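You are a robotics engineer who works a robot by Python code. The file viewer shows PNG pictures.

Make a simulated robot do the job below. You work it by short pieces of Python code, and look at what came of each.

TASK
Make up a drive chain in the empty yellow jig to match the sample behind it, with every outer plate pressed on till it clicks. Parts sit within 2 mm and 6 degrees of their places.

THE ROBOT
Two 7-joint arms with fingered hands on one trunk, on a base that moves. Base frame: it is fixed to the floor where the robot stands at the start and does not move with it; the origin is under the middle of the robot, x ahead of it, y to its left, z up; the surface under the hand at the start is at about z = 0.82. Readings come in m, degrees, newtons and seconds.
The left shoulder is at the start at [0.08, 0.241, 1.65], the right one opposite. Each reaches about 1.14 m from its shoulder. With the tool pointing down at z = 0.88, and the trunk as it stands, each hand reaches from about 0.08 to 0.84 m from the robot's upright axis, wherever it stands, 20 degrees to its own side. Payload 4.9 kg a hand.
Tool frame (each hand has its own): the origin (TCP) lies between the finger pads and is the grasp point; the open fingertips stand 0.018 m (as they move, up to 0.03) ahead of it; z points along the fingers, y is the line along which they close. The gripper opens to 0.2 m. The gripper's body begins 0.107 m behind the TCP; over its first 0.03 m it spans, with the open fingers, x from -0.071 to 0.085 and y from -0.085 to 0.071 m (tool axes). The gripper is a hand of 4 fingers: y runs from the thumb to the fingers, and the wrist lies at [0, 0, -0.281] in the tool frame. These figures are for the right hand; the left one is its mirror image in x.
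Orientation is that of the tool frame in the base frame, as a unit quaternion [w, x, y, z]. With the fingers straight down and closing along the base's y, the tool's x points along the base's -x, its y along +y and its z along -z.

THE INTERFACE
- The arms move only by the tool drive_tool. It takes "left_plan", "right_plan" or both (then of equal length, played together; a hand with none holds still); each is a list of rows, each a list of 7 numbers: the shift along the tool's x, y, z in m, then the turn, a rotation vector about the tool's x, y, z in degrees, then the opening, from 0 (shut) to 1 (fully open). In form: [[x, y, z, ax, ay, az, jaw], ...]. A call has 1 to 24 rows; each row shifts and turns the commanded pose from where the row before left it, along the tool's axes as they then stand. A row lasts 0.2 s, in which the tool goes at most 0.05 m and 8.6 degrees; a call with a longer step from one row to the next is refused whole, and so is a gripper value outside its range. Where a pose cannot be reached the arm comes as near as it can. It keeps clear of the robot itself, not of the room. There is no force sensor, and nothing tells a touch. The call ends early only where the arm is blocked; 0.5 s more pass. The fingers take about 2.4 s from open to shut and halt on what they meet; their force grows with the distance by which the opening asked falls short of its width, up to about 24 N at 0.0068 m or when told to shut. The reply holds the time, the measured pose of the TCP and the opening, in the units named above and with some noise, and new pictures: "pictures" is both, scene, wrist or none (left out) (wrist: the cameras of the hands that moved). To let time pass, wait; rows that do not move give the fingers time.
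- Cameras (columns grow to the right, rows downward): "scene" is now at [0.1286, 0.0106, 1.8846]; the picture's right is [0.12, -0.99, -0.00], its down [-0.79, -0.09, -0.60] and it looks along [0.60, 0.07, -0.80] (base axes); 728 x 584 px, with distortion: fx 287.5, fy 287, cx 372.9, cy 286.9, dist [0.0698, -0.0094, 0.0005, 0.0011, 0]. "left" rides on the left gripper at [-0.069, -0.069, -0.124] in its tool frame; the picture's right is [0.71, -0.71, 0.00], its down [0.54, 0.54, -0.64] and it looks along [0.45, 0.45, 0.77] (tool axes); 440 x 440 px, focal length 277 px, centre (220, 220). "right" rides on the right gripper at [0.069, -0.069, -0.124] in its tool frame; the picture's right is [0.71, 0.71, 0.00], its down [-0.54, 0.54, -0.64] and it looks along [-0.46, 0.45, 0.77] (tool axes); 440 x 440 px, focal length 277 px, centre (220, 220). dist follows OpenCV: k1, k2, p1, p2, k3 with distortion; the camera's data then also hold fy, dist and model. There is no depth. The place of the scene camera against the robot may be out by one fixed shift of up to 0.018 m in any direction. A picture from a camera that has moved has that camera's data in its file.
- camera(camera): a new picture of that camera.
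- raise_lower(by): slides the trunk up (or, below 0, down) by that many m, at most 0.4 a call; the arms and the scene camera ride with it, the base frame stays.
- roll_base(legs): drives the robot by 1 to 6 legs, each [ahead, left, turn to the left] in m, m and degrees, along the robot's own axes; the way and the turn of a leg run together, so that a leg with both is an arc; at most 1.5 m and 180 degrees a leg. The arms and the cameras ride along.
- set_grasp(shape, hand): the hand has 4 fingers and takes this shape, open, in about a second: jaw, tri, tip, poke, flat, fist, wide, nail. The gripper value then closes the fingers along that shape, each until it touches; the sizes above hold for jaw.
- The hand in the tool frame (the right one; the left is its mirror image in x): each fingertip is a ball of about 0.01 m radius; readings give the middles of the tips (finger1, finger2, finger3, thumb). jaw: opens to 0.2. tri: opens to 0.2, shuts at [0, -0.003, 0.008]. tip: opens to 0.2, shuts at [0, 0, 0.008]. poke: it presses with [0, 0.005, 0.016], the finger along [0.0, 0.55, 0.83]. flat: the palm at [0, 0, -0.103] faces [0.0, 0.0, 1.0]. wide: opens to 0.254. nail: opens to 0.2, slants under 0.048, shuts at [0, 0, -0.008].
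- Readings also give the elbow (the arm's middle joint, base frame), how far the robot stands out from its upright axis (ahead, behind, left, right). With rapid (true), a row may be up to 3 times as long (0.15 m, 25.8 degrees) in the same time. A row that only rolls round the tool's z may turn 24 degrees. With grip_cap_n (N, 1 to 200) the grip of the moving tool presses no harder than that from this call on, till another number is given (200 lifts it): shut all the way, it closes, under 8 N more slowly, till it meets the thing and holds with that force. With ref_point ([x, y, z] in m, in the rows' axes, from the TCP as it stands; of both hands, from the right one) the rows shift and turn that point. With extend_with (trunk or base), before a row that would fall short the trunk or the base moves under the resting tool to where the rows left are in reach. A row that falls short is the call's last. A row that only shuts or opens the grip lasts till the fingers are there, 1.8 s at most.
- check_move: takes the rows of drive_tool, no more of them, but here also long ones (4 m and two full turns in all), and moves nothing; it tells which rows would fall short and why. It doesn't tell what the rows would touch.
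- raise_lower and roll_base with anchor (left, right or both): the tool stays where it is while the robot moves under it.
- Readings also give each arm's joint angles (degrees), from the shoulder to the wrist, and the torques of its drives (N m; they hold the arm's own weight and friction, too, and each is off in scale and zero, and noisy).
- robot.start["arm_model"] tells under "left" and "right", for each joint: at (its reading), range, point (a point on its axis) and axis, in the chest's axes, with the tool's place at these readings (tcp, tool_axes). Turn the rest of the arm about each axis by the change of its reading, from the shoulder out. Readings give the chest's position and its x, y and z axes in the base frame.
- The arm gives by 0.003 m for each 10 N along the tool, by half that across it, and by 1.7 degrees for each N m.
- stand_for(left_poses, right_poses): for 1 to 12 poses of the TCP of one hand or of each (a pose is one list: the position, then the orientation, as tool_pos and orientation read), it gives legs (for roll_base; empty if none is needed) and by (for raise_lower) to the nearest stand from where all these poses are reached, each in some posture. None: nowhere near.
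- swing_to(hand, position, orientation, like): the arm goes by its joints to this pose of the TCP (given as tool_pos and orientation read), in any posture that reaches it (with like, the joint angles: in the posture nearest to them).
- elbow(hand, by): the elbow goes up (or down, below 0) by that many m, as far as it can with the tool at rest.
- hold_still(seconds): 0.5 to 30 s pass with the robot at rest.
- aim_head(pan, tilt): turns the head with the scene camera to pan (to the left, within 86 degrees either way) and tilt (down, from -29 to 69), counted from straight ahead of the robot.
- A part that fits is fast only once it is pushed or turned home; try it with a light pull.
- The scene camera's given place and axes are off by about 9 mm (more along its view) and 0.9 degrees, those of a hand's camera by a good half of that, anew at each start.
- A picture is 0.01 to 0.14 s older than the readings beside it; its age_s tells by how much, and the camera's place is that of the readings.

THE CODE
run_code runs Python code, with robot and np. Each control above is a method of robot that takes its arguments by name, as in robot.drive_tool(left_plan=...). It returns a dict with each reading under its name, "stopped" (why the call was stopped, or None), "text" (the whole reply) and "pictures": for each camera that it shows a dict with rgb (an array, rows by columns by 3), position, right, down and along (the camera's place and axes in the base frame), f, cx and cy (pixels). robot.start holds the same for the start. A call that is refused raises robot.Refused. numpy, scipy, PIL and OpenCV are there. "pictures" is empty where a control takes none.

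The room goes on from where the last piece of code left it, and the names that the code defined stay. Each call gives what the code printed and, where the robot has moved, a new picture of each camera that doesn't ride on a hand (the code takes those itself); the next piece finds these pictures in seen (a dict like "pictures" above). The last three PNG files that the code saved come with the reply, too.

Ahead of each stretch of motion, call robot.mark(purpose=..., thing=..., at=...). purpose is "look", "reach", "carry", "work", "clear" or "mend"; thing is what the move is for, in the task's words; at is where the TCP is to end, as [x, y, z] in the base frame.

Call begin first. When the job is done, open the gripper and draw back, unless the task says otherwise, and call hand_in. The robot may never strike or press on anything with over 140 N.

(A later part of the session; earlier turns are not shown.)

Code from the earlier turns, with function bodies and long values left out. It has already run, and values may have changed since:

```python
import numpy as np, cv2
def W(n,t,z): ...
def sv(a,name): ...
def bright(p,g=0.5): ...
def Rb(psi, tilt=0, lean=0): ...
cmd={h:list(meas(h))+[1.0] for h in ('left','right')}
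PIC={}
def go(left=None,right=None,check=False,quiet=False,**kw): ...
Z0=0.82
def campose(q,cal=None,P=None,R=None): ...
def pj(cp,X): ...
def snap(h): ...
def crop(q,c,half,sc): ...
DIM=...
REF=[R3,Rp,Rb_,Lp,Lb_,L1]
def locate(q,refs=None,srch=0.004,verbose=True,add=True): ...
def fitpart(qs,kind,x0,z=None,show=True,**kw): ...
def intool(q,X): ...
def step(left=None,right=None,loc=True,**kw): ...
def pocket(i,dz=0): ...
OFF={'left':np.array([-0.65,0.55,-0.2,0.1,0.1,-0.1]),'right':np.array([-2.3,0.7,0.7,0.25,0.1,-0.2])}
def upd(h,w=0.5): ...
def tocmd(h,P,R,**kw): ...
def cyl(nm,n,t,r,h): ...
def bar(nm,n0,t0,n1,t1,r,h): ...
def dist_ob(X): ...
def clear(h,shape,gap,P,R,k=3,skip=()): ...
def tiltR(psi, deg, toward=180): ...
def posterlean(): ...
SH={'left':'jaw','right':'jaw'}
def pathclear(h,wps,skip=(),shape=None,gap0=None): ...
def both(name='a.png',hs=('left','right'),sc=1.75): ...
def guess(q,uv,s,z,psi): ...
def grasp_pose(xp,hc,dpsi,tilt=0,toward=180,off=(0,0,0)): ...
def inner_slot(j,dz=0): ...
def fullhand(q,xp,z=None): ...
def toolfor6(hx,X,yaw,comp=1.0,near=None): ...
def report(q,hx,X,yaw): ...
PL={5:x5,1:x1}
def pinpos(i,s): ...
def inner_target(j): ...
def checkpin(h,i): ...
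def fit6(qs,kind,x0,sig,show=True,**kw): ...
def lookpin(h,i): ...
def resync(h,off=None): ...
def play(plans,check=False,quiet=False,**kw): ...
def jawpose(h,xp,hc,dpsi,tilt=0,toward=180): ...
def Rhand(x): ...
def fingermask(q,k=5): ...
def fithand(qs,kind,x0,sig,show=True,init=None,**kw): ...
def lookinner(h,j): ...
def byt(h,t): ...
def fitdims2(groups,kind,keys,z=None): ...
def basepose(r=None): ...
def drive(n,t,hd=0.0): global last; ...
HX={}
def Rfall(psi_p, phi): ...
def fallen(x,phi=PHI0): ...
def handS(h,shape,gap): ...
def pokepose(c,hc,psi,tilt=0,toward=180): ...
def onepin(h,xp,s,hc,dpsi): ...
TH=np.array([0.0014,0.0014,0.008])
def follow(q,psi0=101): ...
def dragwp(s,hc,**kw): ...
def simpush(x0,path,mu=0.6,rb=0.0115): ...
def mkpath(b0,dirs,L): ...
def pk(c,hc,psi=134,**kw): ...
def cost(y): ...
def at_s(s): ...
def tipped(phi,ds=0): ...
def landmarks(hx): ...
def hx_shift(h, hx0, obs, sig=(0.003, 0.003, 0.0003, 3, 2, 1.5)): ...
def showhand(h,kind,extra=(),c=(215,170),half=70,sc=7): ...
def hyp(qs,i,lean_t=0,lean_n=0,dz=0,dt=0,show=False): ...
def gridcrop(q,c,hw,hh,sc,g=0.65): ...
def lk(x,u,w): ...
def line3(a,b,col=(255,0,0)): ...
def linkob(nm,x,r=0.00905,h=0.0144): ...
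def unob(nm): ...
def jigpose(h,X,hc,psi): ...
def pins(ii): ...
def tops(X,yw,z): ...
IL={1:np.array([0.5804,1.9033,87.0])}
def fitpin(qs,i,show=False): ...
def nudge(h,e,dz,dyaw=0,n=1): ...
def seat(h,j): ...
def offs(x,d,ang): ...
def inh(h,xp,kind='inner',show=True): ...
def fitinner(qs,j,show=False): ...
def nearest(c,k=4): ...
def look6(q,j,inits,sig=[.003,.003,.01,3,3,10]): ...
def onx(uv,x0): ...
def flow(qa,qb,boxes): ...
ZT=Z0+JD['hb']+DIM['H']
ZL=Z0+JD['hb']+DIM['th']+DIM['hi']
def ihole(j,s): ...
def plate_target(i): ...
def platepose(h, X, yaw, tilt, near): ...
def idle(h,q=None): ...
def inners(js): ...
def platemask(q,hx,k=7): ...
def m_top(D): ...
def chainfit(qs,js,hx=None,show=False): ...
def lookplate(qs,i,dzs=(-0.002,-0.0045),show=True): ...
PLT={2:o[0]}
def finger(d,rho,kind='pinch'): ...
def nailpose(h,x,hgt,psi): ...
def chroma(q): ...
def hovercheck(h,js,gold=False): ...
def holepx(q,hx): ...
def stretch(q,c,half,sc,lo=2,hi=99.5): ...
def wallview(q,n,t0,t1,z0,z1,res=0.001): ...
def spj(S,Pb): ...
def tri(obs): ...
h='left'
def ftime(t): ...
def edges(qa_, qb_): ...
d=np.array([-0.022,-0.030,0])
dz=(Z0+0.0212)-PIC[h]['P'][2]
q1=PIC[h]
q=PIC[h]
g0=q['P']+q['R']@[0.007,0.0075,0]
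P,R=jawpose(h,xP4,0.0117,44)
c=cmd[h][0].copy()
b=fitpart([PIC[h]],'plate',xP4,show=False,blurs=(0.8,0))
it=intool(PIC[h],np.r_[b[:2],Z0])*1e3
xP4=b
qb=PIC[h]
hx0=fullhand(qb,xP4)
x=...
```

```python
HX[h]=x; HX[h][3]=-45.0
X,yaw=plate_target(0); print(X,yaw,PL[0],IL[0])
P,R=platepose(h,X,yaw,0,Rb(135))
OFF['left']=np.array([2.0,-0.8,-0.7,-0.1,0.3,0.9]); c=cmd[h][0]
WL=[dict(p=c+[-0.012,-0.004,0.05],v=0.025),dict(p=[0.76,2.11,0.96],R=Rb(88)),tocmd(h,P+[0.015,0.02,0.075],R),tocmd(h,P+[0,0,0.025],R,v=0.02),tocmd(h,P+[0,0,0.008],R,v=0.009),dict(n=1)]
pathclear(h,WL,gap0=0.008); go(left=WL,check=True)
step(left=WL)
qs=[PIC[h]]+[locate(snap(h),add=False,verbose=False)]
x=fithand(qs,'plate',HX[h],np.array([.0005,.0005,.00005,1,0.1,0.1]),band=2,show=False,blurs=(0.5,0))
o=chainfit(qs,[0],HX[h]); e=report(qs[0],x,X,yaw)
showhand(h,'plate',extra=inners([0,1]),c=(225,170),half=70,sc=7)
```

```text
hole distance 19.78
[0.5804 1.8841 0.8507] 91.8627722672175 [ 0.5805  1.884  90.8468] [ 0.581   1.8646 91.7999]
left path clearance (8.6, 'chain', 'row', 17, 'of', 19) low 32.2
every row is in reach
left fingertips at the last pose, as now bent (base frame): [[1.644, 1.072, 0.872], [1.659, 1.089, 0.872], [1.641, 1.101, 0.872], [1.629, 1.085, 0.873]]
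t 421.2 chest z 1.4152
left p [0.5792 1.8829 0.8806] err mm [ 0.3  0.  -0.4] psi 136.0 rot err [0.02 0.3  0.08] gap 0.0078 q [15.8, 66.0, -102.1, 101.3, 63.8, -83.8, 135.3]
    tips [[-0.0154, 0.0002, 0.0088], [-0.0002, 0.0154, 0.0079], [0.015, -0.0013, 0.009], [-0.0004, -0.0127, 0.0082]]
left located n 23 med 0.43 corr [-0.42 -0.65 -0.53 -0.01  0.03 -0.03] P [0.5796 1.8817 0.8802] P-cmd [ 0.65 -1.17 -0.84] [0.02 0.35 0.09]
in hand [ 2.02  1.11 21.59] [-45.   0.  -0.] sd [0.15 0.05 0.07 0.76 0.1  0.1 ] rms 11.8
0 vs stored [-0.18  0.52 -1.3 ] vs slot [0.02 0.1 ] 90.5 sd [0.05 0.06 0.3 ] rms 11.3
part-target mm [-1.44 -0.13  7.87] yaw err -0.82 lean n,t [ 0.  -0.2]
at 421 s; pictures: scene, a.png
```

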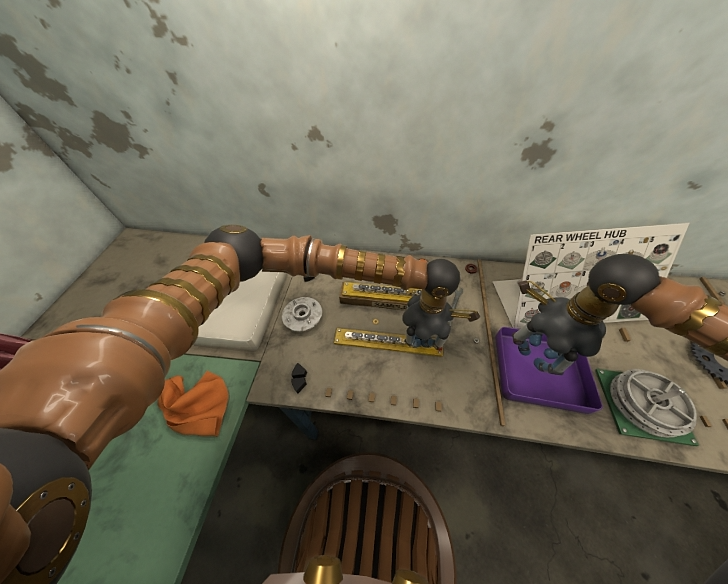

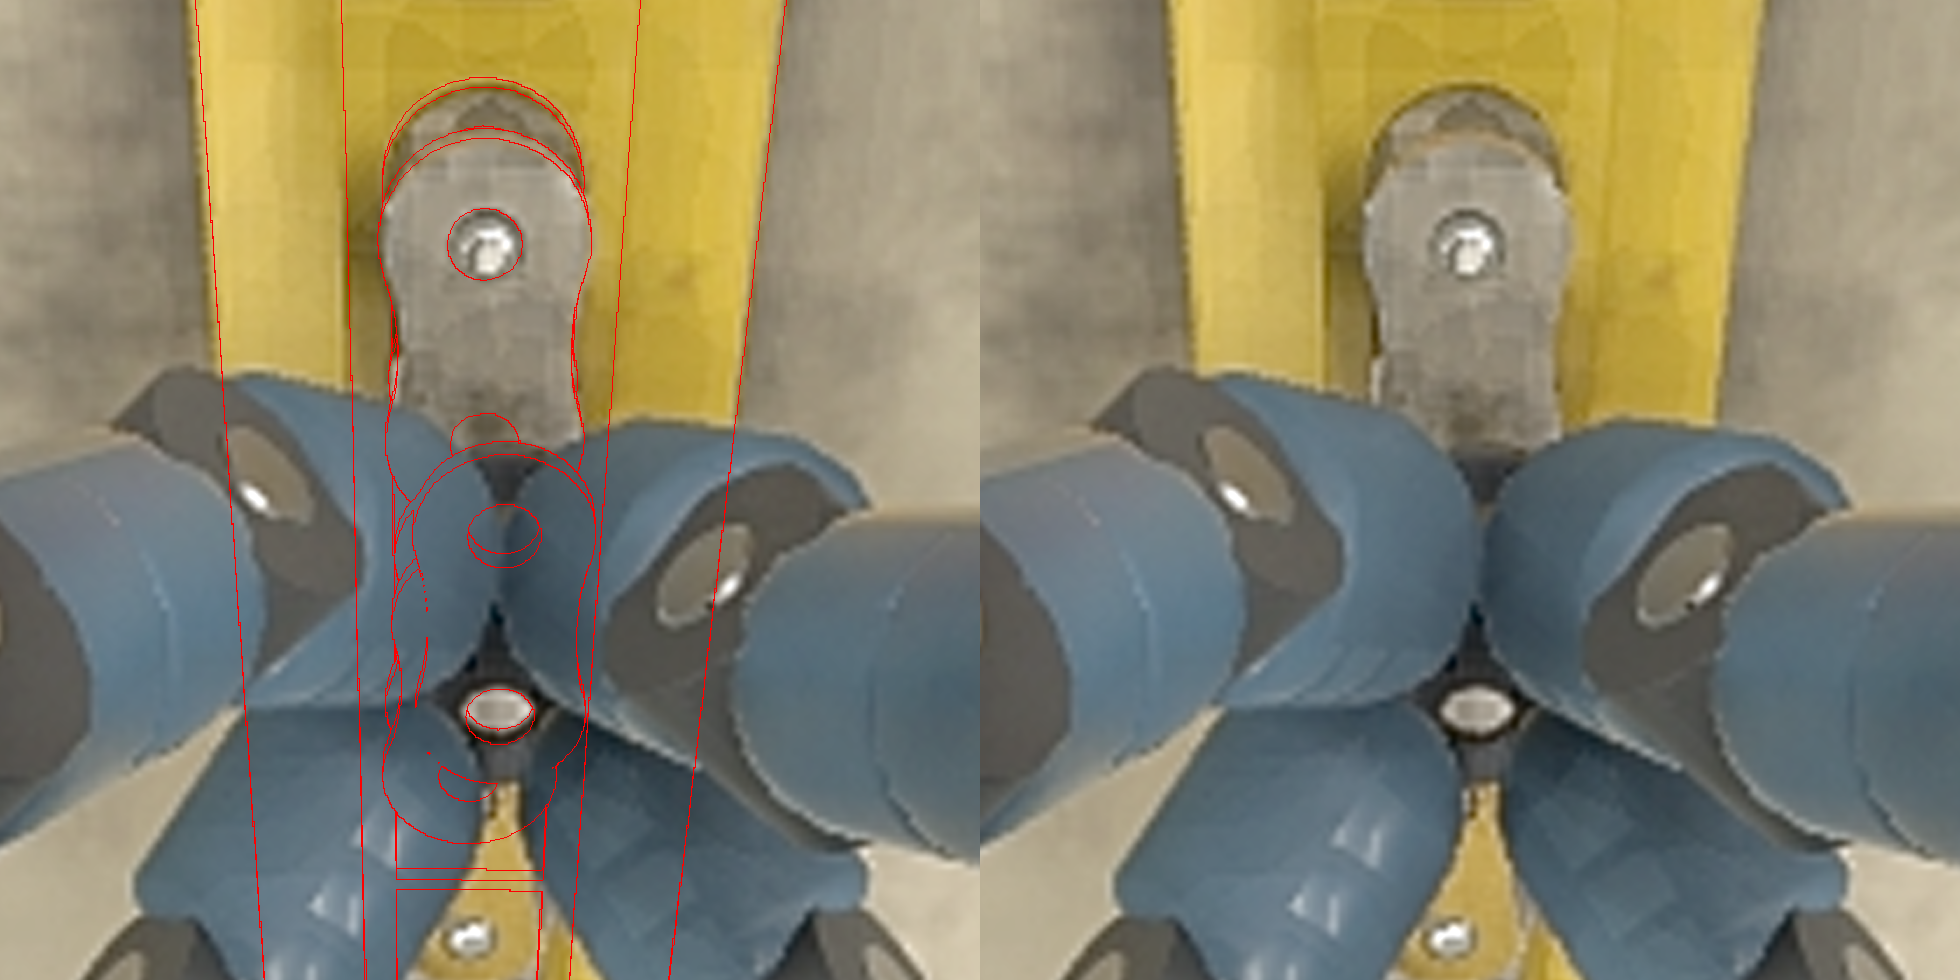

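```python
HX[h]=x; X=np.array([0.5806,1.8843,ZT]); yaw=92.2; e=report(qs[0],x,X,yaw)
step(left=nudge(h,e,0.002-e[2],dyaw=-1.1,n=3))
e=report(PIC[h],HX[h],X,yaw); o=chainfit([PIC[h]],[0],HX[h])
showhand(h,'plate',extra=inners([0,1]),c=(225,180),half=55,sc=9)
```

```text
part-target mm [-1.69 -0.36  7.87] yaw err -1.16 lean n,t [ 0.  -0.2]
t 422.2 chest z 1.4146
left p [0.5813 1.882  0.874 ] err mm [ 0.6 -1.3 -1.1] psi 137.1 rot err [-0.23  0.07  0.04] gap 0.0078 q [15.7, 66.2, -102.6, 100.9, 63.6, -82.9, 136.4]
    tips [[-0.0154, 0.0002, 0.0088], [-0.0002, 0.0154, 0.0079], [0.015, -0.0013, 0.009], [-0.0004, -0.0127, 0.0082]]
left located n 143 med 0.18 corr [ 0.62  0.2   0.26 -0.02 -0.03  0.02] P [0.5817 1.8816 0.8748] P-cmd [ 1.1  -1.59 -0.36] [-0.2   0.07  0.11]
part-target mm [ 0.51 -0.52  2.47] yaw err -0.04 lean n,t [-0.2  0.1]
0 vs stored [-0.72  0.45  1.53] vs slot [-0.52  0.04] 93.3 sd [0.08 0.07 0.49] rms 11.4
at 422 s; pictures: scene, a.png
```

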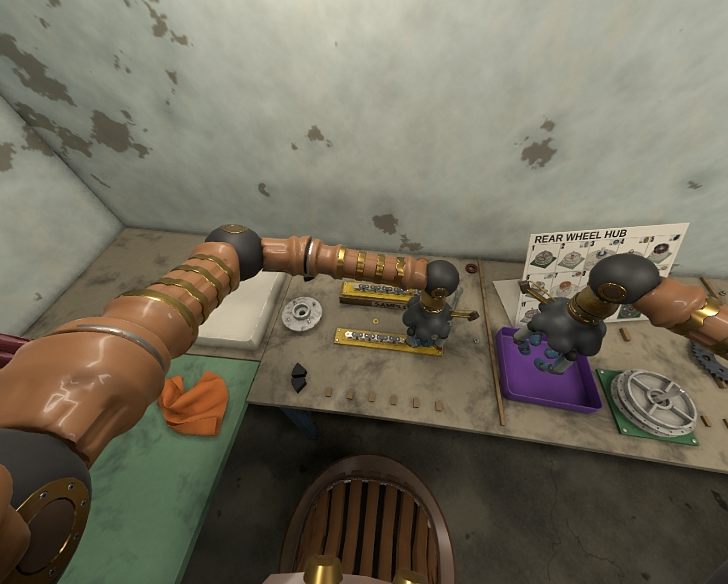

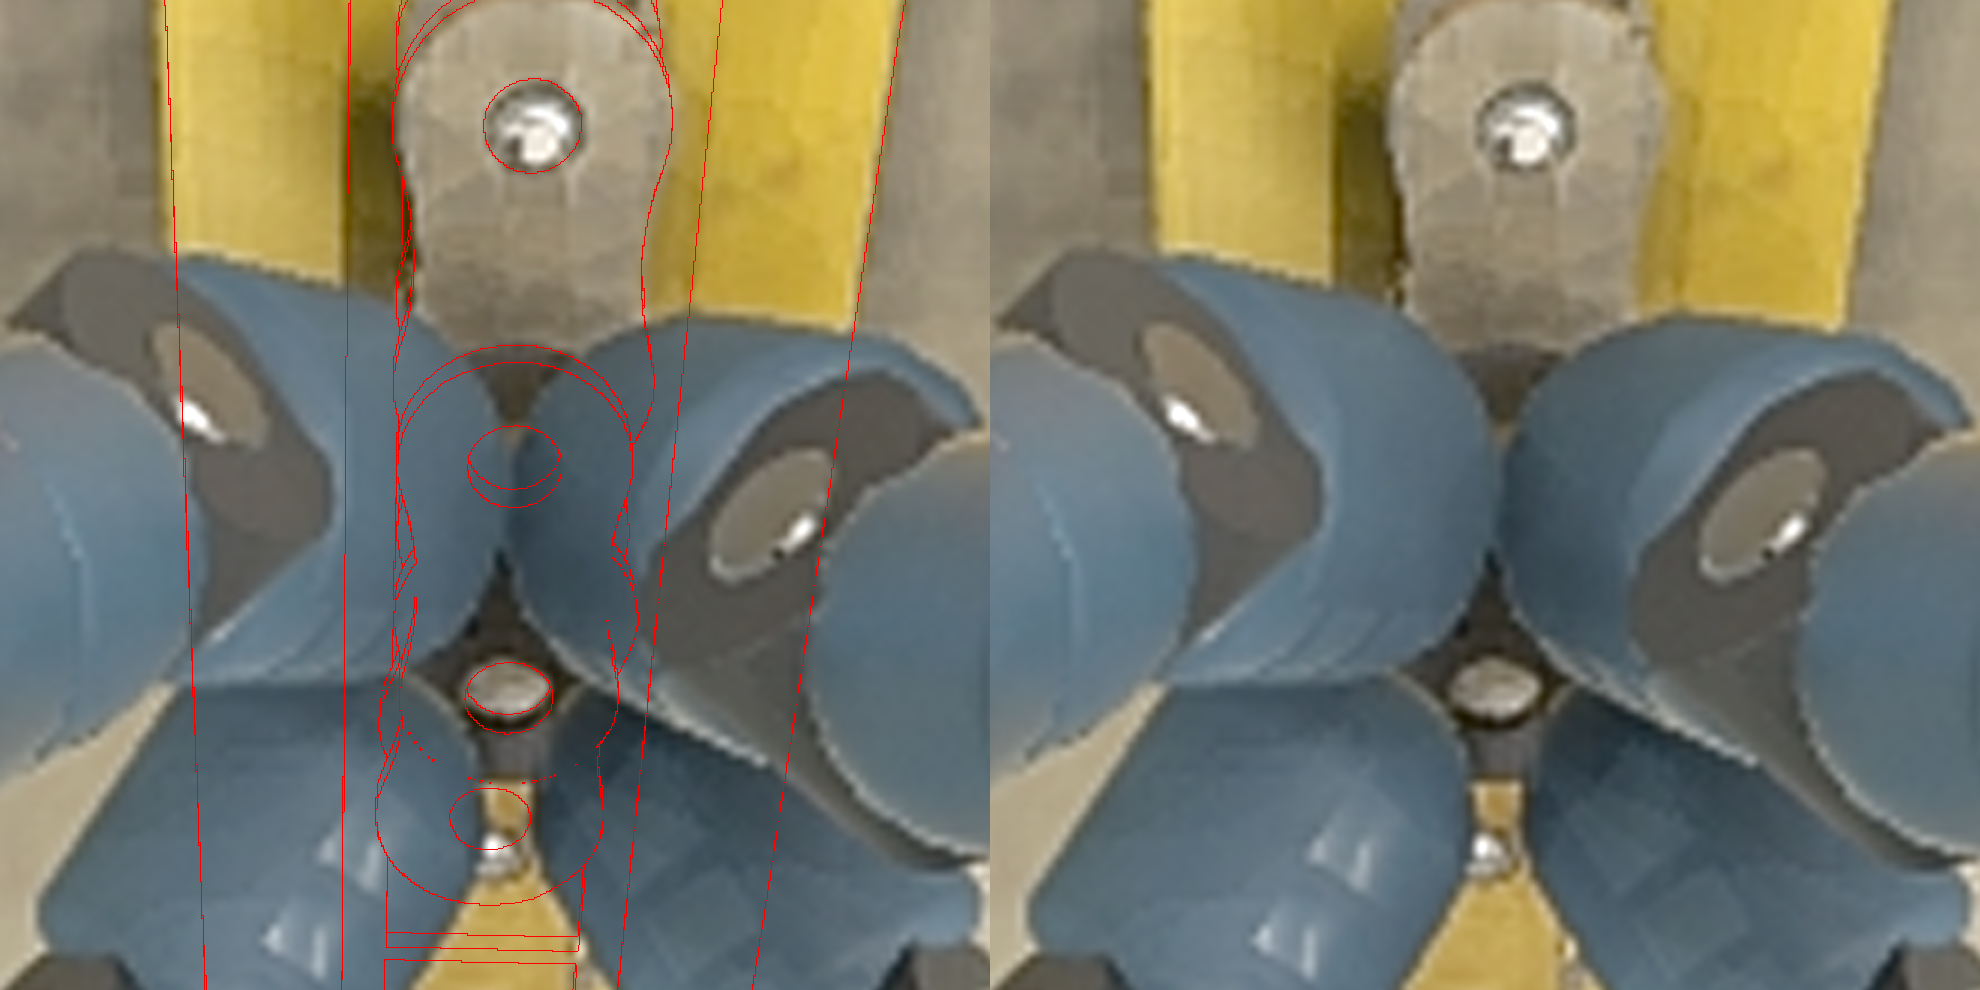

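```python
qh=PIC[h]
step(left=[dict(p=cmd[h][0]+[-0.0006,0.0005,-0.001],n=1),dict(p=cmd[h][0]+[-0.0006,0.0005,-0.0048],n=3),dict(n=1)])
e=report(PIC[h],HX[h],X,yaw)
sv(np.hstack([crop(bright(x_,0.55),(226,190),40,11)[0] for x_ in (qh,PIC[h])]),'a.png')
```

```text
t 423.3 chest z 1.4146
left p [0.5806 1.8823 0.8693] err mm [ 0.6 -1.4 -1. ] psi 137.1 rot err [-0.11  0.18  0.04] gap 0.0078 q [15.8, 65.8, -102.9, 100.6, 63.2, -82.7, 136.3]
    tips [[-0.014, 0.0008, 0.0094], [-0.0002, 0.0154, 0.0079], [0.015, -0.0013, 0.009], [-0.0004, -0.0127, 0.0082]]
left located n 207 med 0.15 corr [-0.35 -0.03 -0.15 -0.04  0.01  0.04] P [0.5807 1.8818 0.8703] P-cmd [ 0.69 -1.9  -0.07] [-0.11  0.16  0.11]
part-target mm [-0.54 -0.29 -2.04] yaw err -0.04 lean n,t [-0.1 -0. ]
at 423 s; pictures: scene, a.png
```

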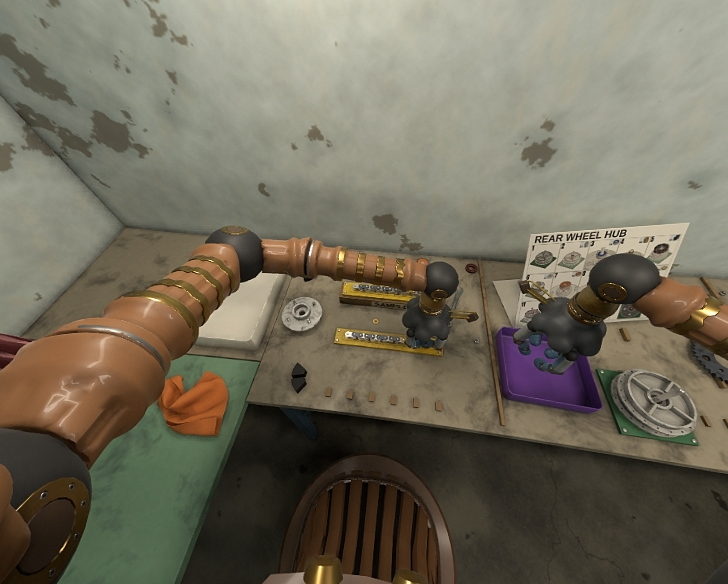

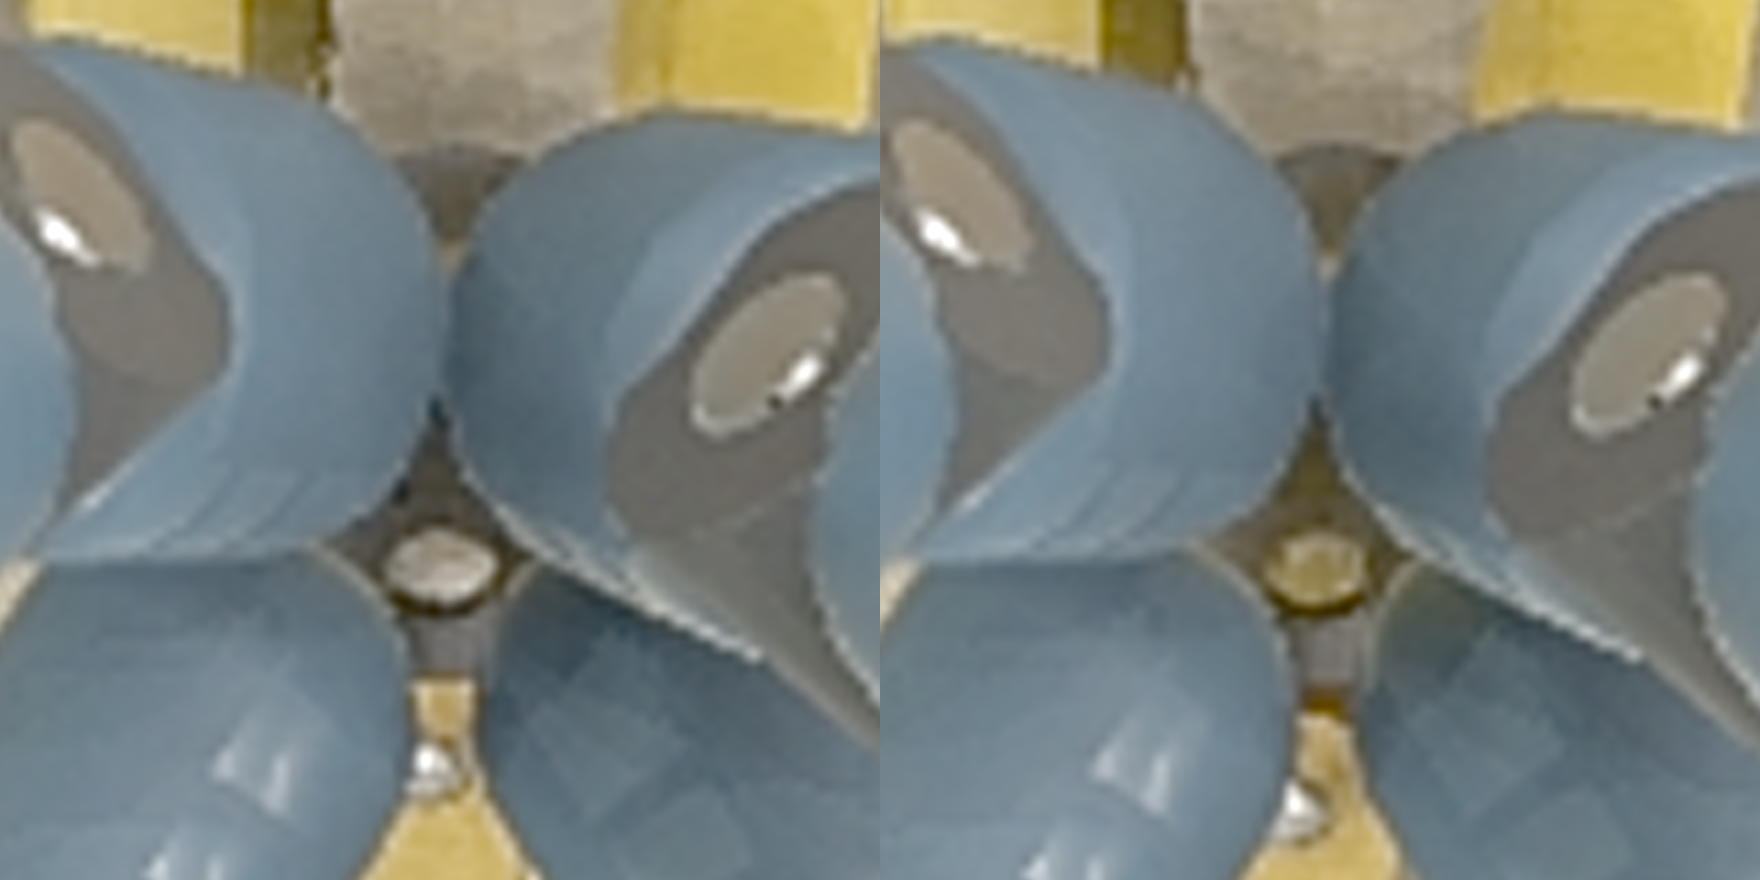

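```python
robot.mark(purpose='clear',thing='outer plate',at=list(W(0.58,1.884,0.92)))
step(left=[dict(p=cmd[h][0]+[0.0001,0,-0.0006],n=1),dict(g=0.125,n=1),dict(n=1)])
o=lookplate([PIC[h]],0,dzs=(-0.004,)); PLT[0]=o[0]
sv(crop(bright(PIC[h],0.6),(226,185),55,9)[0],'a.png')
# views of the sample's plates
o=[]
for i,v in enumerate(REF):
    cp=campose(v)
    for t in (1.88,1.96,2.04,2.08):
        Ps=np.array([0.74,t,Z0+0.062]); uv=pj(cp,Ps); d=np.linalg.norm(Ps-cp[0])
        if 25<uv[0]<415 and 25<uv[1]<415 and (Ps-cp[0])@cp[1][:,2]>0 and d<0.2:
            px=v['rgb'][int(uv[1])-6:int(uv[1])+7,int(uv[0])-6:int(uv[0])+7].astype(float)
            if px.std()>25: o.append((round(d,3),i,v['h'],t,uv.round(0)))
for x_ in sorted(o,key=lambda a:a[0])[:14]: print(x_)
```

```text
t 424.4 chest z 1.4146
left p [0.5795 1.8825 0.8697] err mm [-0.6 -1.2 -0. ] psi 137.1 rot err [-0.11  0.18  0.04] gap 0.0248 q [15.7, 65.7, -102.9, 100.6, 63.2, -82.7, 136.3]
    tips [[-0.0222, 0.0009, 0.0082], [-0.0005, 0.0214, 0.0081], [0.0225, 0.0005, 0.0082], [-0.0011, -0.0219, 0.008]]
left located n 204 med 0.13 corr [ 0.32 -1.64 -0.28 -0.01 -0.    0.05] P [0.5805 1.8817 0.8695] P-cmd [ 0.37 -2.04 -0.26] [-0.09  0.15  0.13]
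hole distance 19.78
plate [0.5801 1.884  0.848 ] yaw, lean n,t [89.7 -1.8 -1.8] sd [0.1  0.28 0.41 0.47 1.55 0.7 ] rms 13.3
  vs target [-0.22 -0.1  -2.7 ] underside over inner top 3.00
at 424 s; pictures: scene, a.png
```

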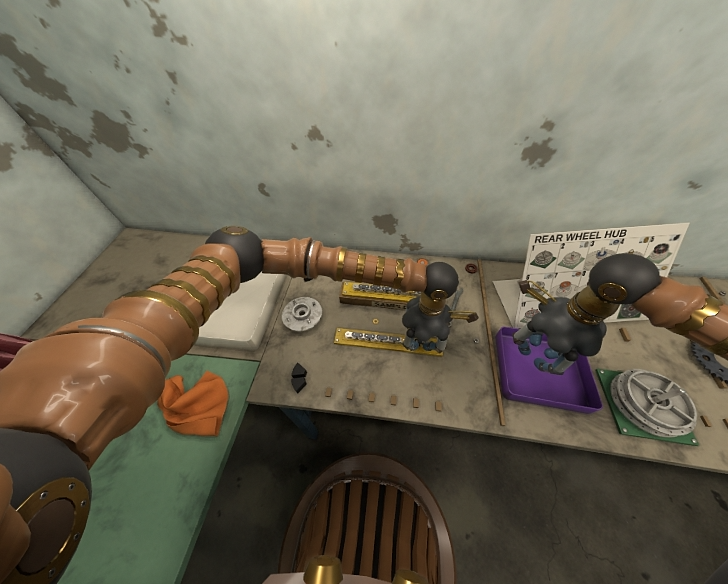

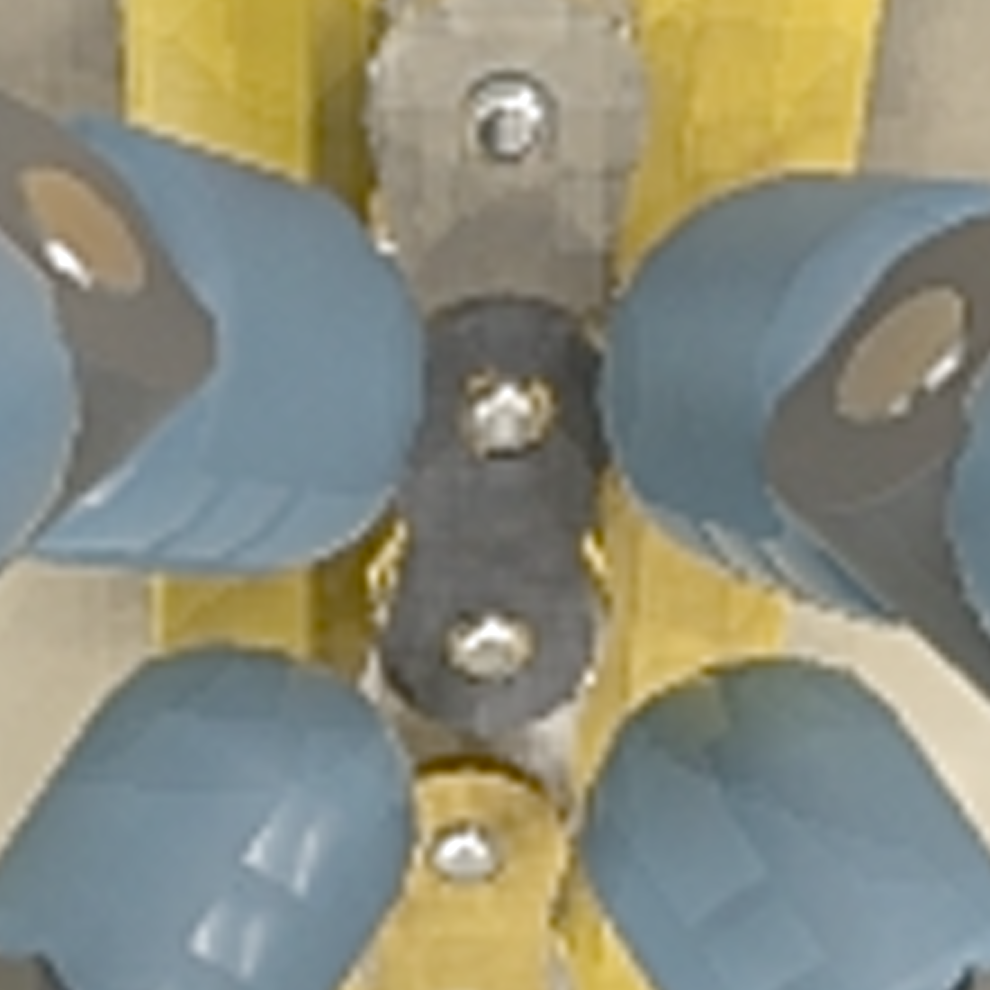

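```python
c=cmd[h][0]
go(left=[dict(p=c+[0,0,0.02],v=0.01),dict(p=c+[0,0,0.04],R=Rb(150))],quiet=True)
PC={i:np.array(v) for i,v in {0:(0.5803,1.8841),1:(0.5804,1.9227),2:(0.5797,1.9610),3:(0.5791,1.9991),4:(0.5790,2.0367),5:(0.5785,2.0747)}.items()}
ZP=ZL+0.002+DIM['th']   # top of a loose plate
robot.mark(purpose='reach',thing='outer plate',at=list(W(*PC[0],ZP+0.02)))
last=robot.set_grasp(shape='poke',hand='left'); SH['left']='poke'; print(last['left_fingertips'],last['left_finger_gap'],cmd[h][2])
cmd[h][2]=1.0
OFF[h]=np.array([0.7,-1.6,-0.4,-0.1,0.15,0.15])
def presspose(i,dz,psi=180): R=Rb(psi); return np.r_[PC[i],ZP+0.012+dz]-R@TH,R
P,R=presspose(0,0.006)
wp=[tocmd(h,P+[0,0,0.012],R),tocmd(h,P,R,n=2),dict(n=1)]
go(left=wp,check=True); pathclear(h,wp)
step(left=wp); print((PIC[h]['P']-P)*1e3,last['left_joint torques'])
sv(cv2.resize(bright(PIC['left'],0.8)['rgb'],None,fx=2.2,fy=2.2,interpolation=cv2.INTER_CUBIC),'b.png')
```

```text
[[-0.0317, -0.0002, -0.0344], [0.0, 0.0331, -0.0367], [0.0332, 0.0001, -0.0371], [-0.0002, 0.0012, 0.0066]] 0.0 0.125
every row is in reach
left fingertips at the last pose, as now bent (base frame): [[1.67, 1.066, 0.91], [1.666, 1.112, 0.911], [1.619, 1.108, 0.912], [1.646, 1.088, 0.868]]
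left path clearance (4.4, 'chain', 'row', 5, 'of', 7) low 38.4
t 429.1 chest z 1.4143
left p [0.5808 1.8841 0.8756] err mm [-0.2 -0.2 -0.1] psi -180.0 rot err [-0.25  0.22  0.18] gap 0.0 q [17.9, 52.9, -91.4, 100.9, 53.2, -95.2, 171.5]
    tips [[-0.0349, -0.0005, -0.0379], [0.0001, 0.034, -0.0389], [0.0334, -0.0001, -0.0388], [0.0, 0.0004, 0.008]]
left located n 106 med 0.36 corr [ 1.41  0.83 -0.72 -0.07 -0.04 -0.05] P [0.5826 1.8842 0.8751] P-cmd [ 1.64 -0.15 -0.63] [-0.35  0.22  0.17]
[ 0.9372  1.4512 -0.2339] [0.56, 25.81, 12.64, 8.76, -0.27, -0.15, 0.04]
at 429 s; pictures: scene, b.png
```

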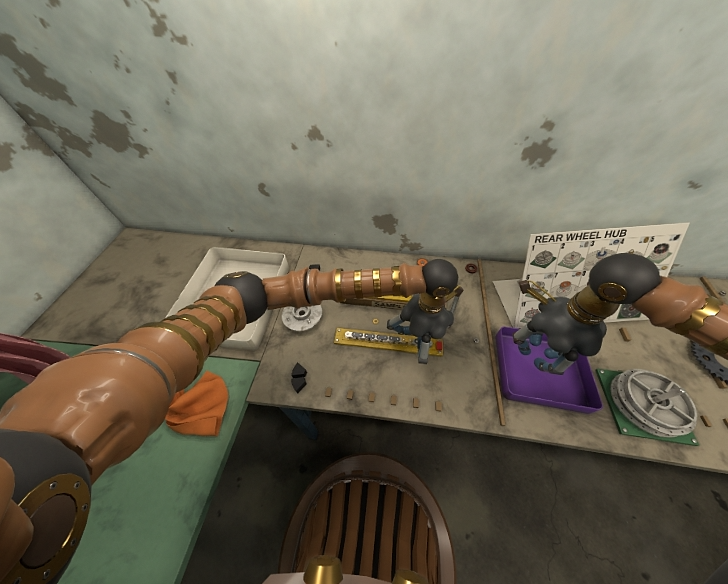

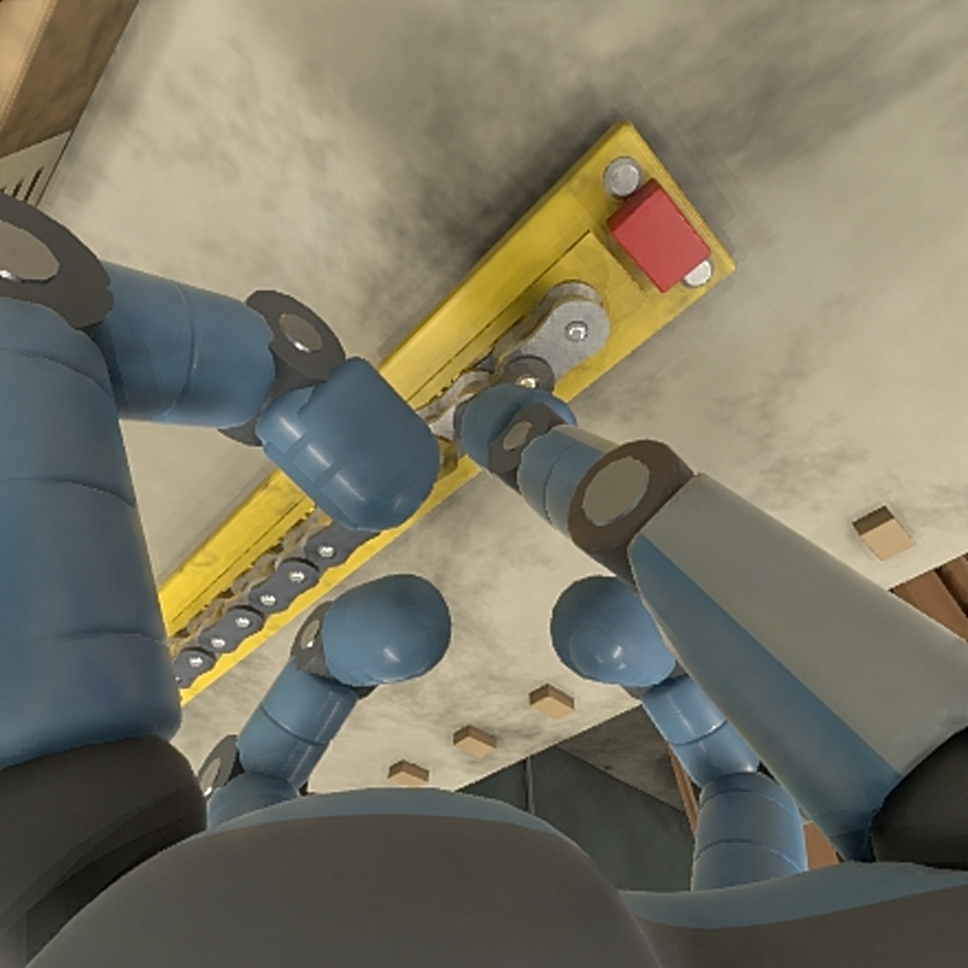

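```python
upd(h,1.0); tq0=np.array(last['left_joint torques']); q_h=PIC[h]
def pstat(i,h='left',tq=None):
    q=PIC[h]; tip=q['P']+q['R']@(q['tips'][3]+[0.0014,0.0014,0]); over=(q['P'][2]-q['cp'][2])*1e3-OFF[h][2]
    print('tip vs plate mid',((tip[:2]-PC[i])*1e3).round(1),'tip over inner top %.2f'%((tip[2]-ZL)*1e3),'TCP %.2f'%((q['P'][2]-ZL)*1e3),'arm gives %.2f mm = %.0f N'%(over,over/0.3),'thumb',(q['tips'][3]*1e3).round(1),'dtorque',(np.array(last[h+'_joint torques'])-tq0).round(1))
P,R=presspose(0,0)
robot.mark(purpose='work',thing='outer plate',at=list(W(*P)))
step(left=[tocmd(h,P+[0,0,0.002],R,n=1),tocmd(h,P+[0,0,-0.003],R,n=3),dict(n=1)]); pstat(0); q_a=PIC[h]
sv(np.hstack([crop(bright(x_,0.6),(235,185),45,10)[0] for x_ in (q_h,PIC[h])]),'a.png')
```

```text
t 430.2 chest z 1.4143
left p [0.5807 1.8817 0.8676] err mm [ 0.7 -1.2  0.6] psi -180.0 rot err [-0.02  0.33  0.2 ] gap 0.0 q [17.3, 52.5, -91.6, 100.0, 52.7, -94.9, 171.3]
    tips [[-0.0349, -0.0005, -0.0379], [0.0001, 0.034, -0.0389], [0.0334, -0.0001, -0.0388], [-0.0001, 0.002, 0.0071]]
left located n 57 med 0.31 corr [ 0.58  0.62  0.47 -0.05 -0.01 -0.06] P [0.5819 1.8818 0.868 ] P-cmd [ 1.82 -1.07  1.03] [-0.11  0.29  0.13]
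tip vs plate mid [0.3 1.1] tip over inner top 15.88 TCP 22.96 arm gives 1.66 mm = 6 N thumb [-0.1  2.   7.1] dtorque [ 1.3 -0.9 -1.9 -0.8  0.1 -0.6 -0. ]
at 430 s; pictures: scene, a.png
```

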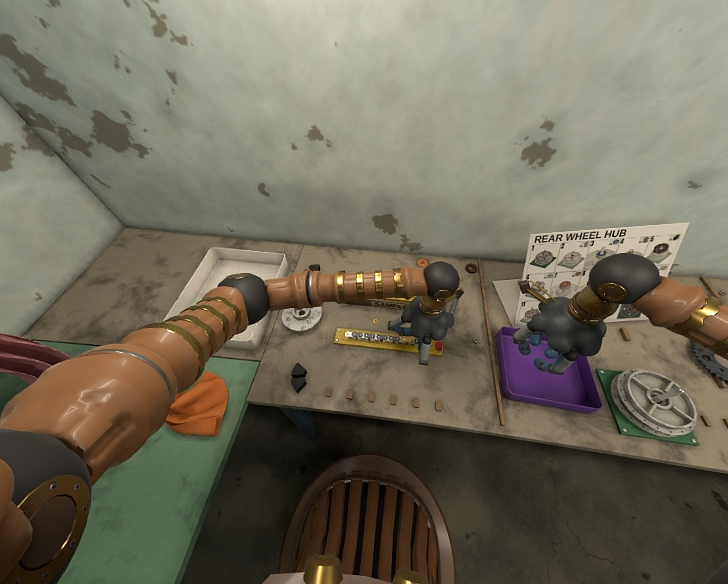

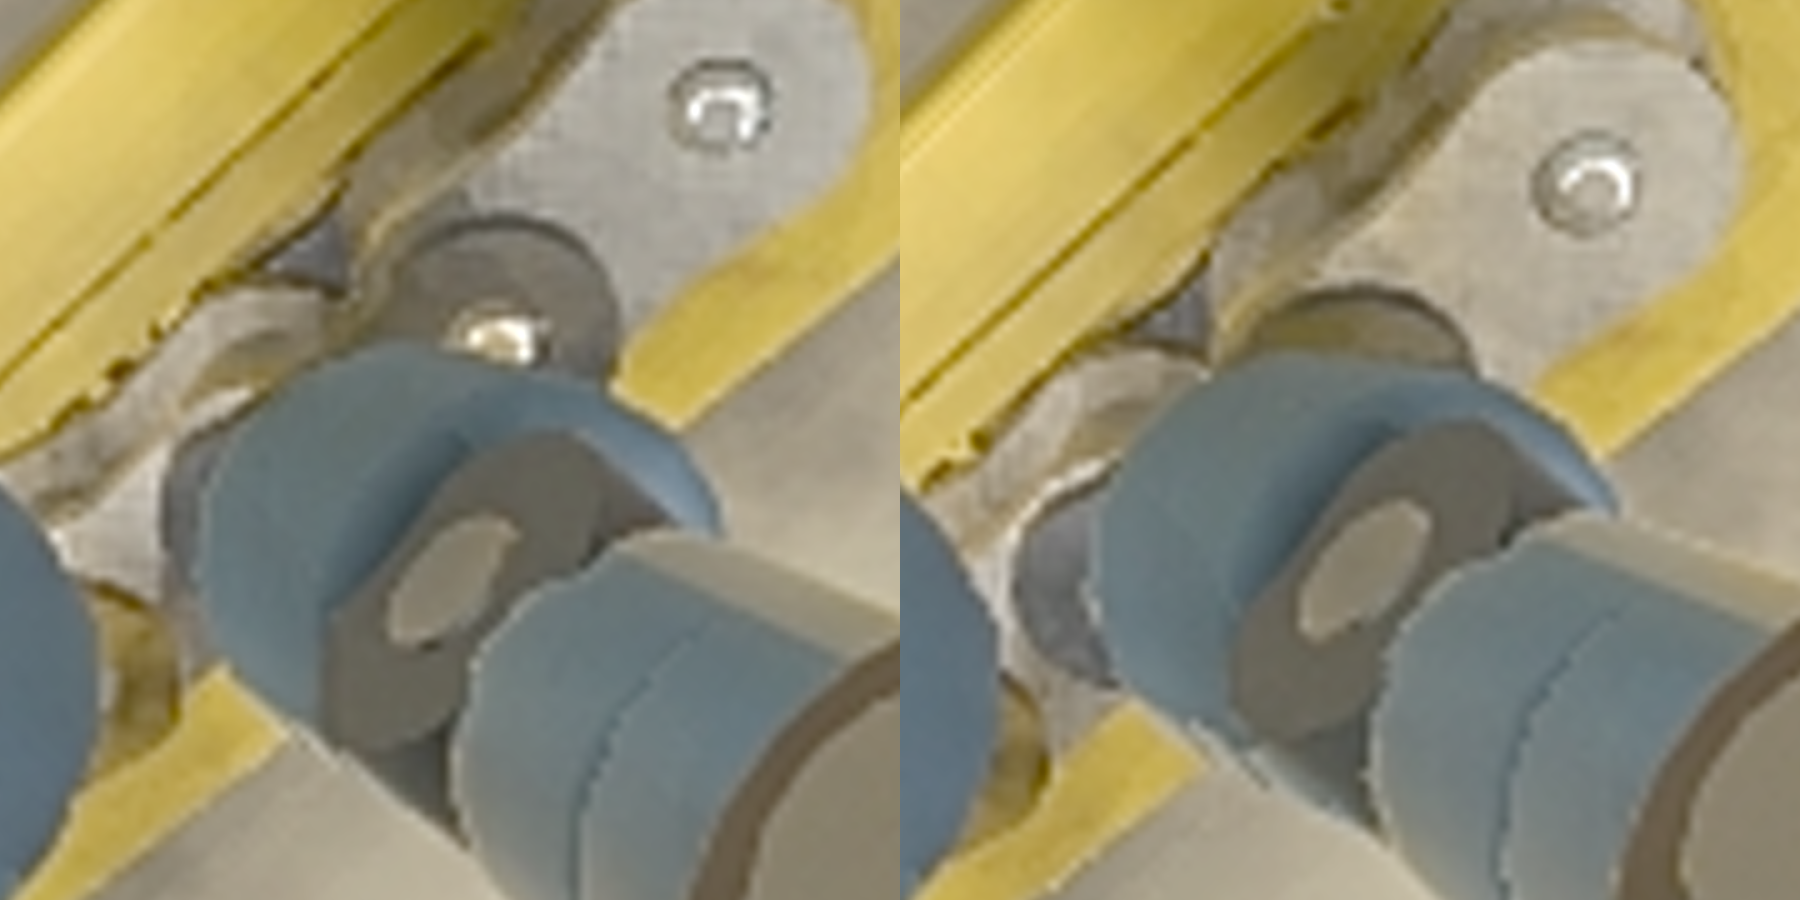

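```python
import inspect
print(TH)
from PIL import Image
Image.fromarray(np.hstack([q_h['rgb'],q_a['rgb']])).resize((1760,880),Image.LANCZOS).save('a.png')
```

```text
[0.0014 0.0014 0.008 ]
at 430 s; pictures: a.png
```

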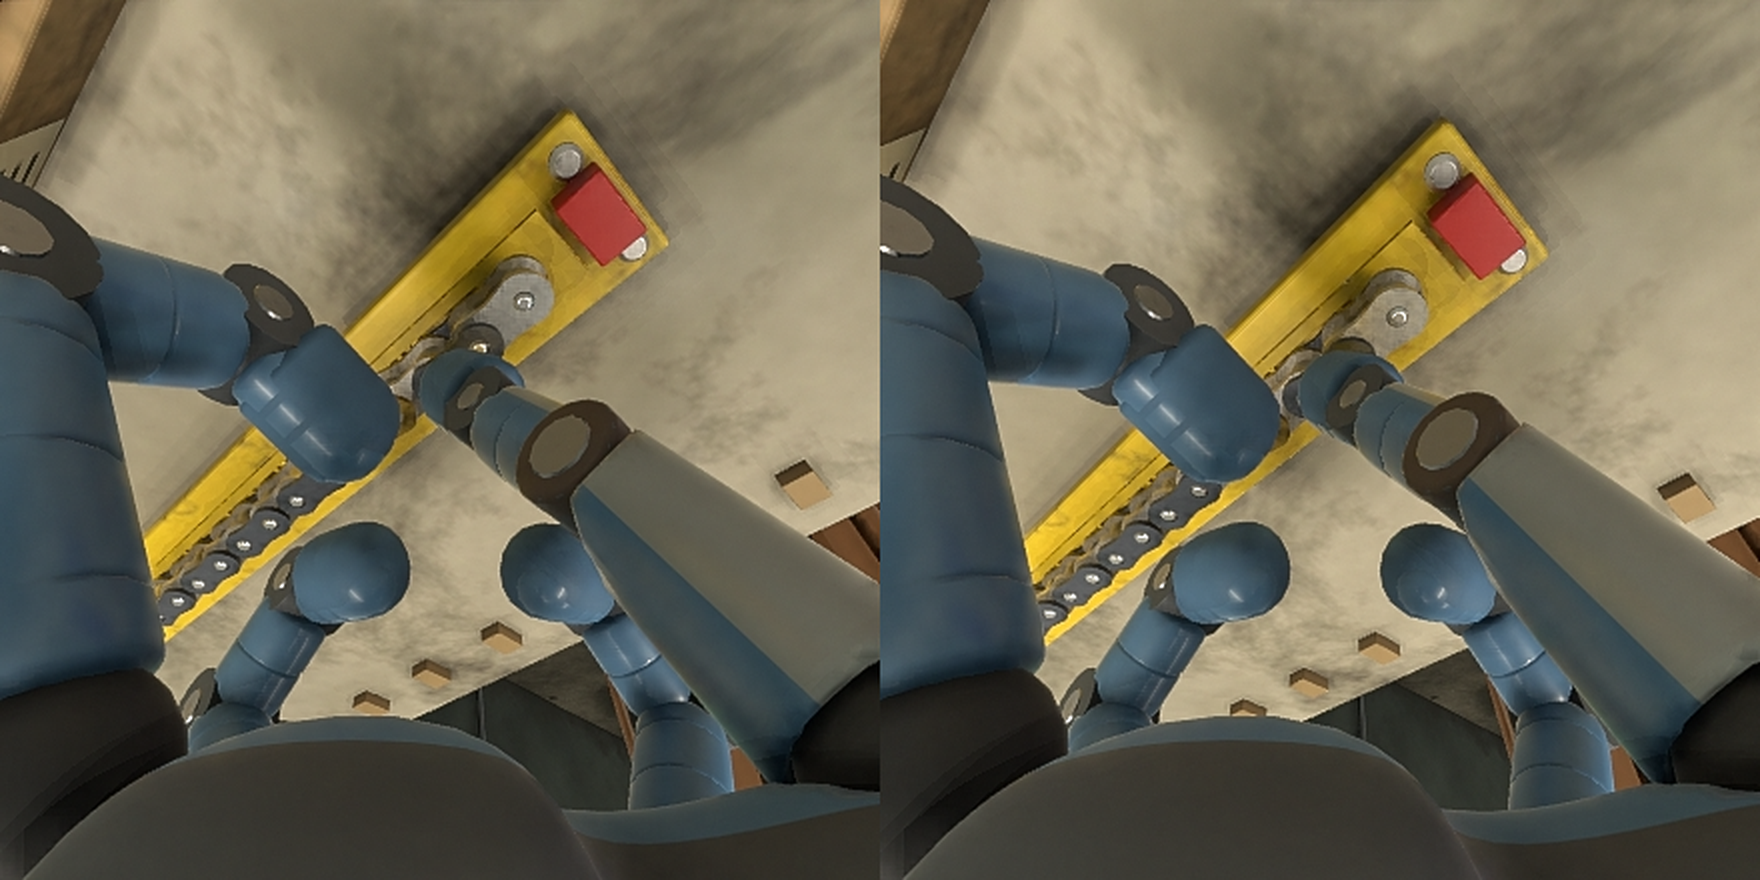

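```python
robot.mark(purpose='work',thing='outer plate',at=list(W(PC[0][0],PC[0][1],ZP+0.018)))
P,R=presspose(0,-0.007)
step(left=tocmd('left',P,R,n=2))
pstat(0); q_b=PIC['left']
print(last['text'])
sv(np.hstack([crop(q_a,(230,185),60,7)[0],crop(q_b,(230,185),60,7)[0]]),'a.png')
```

```text
t 431.1 chest z 1.4122
left p [0.5805 1.8804 0.8684] err mm [ 0.4 -2.5  5.4] psi 180.0 rot err [-0.24  0.26  0.16] gap 0.0 q [17.3, 52.4, -91.5, 99.8, 52.5, -94.7, 171.1]
    tips [[-0.0349, -0.0005, -0.0379], [0.0001, 0.034, -0.0389], [0.0334, -0.0001, -0.0388], [-0.0003, 0.0019, 0.0069]]
left located n 222 med 0.15 corr [ 0.81  0.46 -0.96 -0.03 -0.01 -0.05] P [0.5819 1.881  0.8672] P-cmd [ 1.89 -1.86  4.22] [-0.28  0.25  0.1 ]
tip vs plate mid [0.5 0.2] tip over inner top 15.25 TCP 22.15 arm gives 4.85 mm = 16 N thumb [-0.3  1.9  6.9] dtorque [ 2.5 -3.  -5.4 -4.7 -0.2 -1.2 -0.1]
time: 431.1
left_tool_pos: [1.6421, 1.0846, 0.8684]
left_orientation: [0.0, 0.337, 0.941, 0.001]
left_finger_gap: 0.0
left_shape: poke
left_fingertips: [[-0.0349, -0.0005, -0.0379], [0.0001, 0.034, -0.0389], [0.0334, -0.0001, -0.0388], [-0.0003, 0.0019, 0.0069]]
left_joint angles: [17.3, 52.4, -91.5, 99.8, 52.5, -94.7, 171.1]
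left_joint torques: [3.07, 22.81, 7.28, 4.05, -0.49, -1.31, -0.07]
left_elbow: [1.8224, 1.4618, 1.1406]
right_tool_pos: [1.4349, 0.9121, 0.9818]
right_orientation: [0.001, 0.941, -0.339, 0.002]
right_finger_gap: 0.0306
right_shape: jaw
right_fingertips: [[0.0249, -0.0002, 0.0084], [-0.0002, 0.0238, 0.0075], [-0.0244, 0.0002, 0.0079], [0.0008, -0.0244, 0.0078]]
right_joint angles: [81.8, 73.0, -103.9, 130.7, 67.7, -90.8, 141.3]
right_joint torques: [-0.82, 24.85, 14.27, 3.81, 0.38, 0.19, -0.11]
right_elbow: [1.0203, 0.8705, 1.2753]
left joints allow a turn about the tool's z of: [360.0, -30.0]
trunk travel left (down, up): [-0.433, 0.407]
robot x, y, heading: [1.2956, 1.4954, -39.0]
stands out: [0.636, 0.3, 0.371, 0.746]
chest position: [1.2968, 1.4892, 1.4122]
chest axes: [[0.7756, -0.6313, -0.0029], [0.6313, 0.7756, 0.0022], [0.0008, -0.0035, 1.0]]
head pan, tilt: [6.7, 52.9]
at 431 s; pictures: scene, a.png
```

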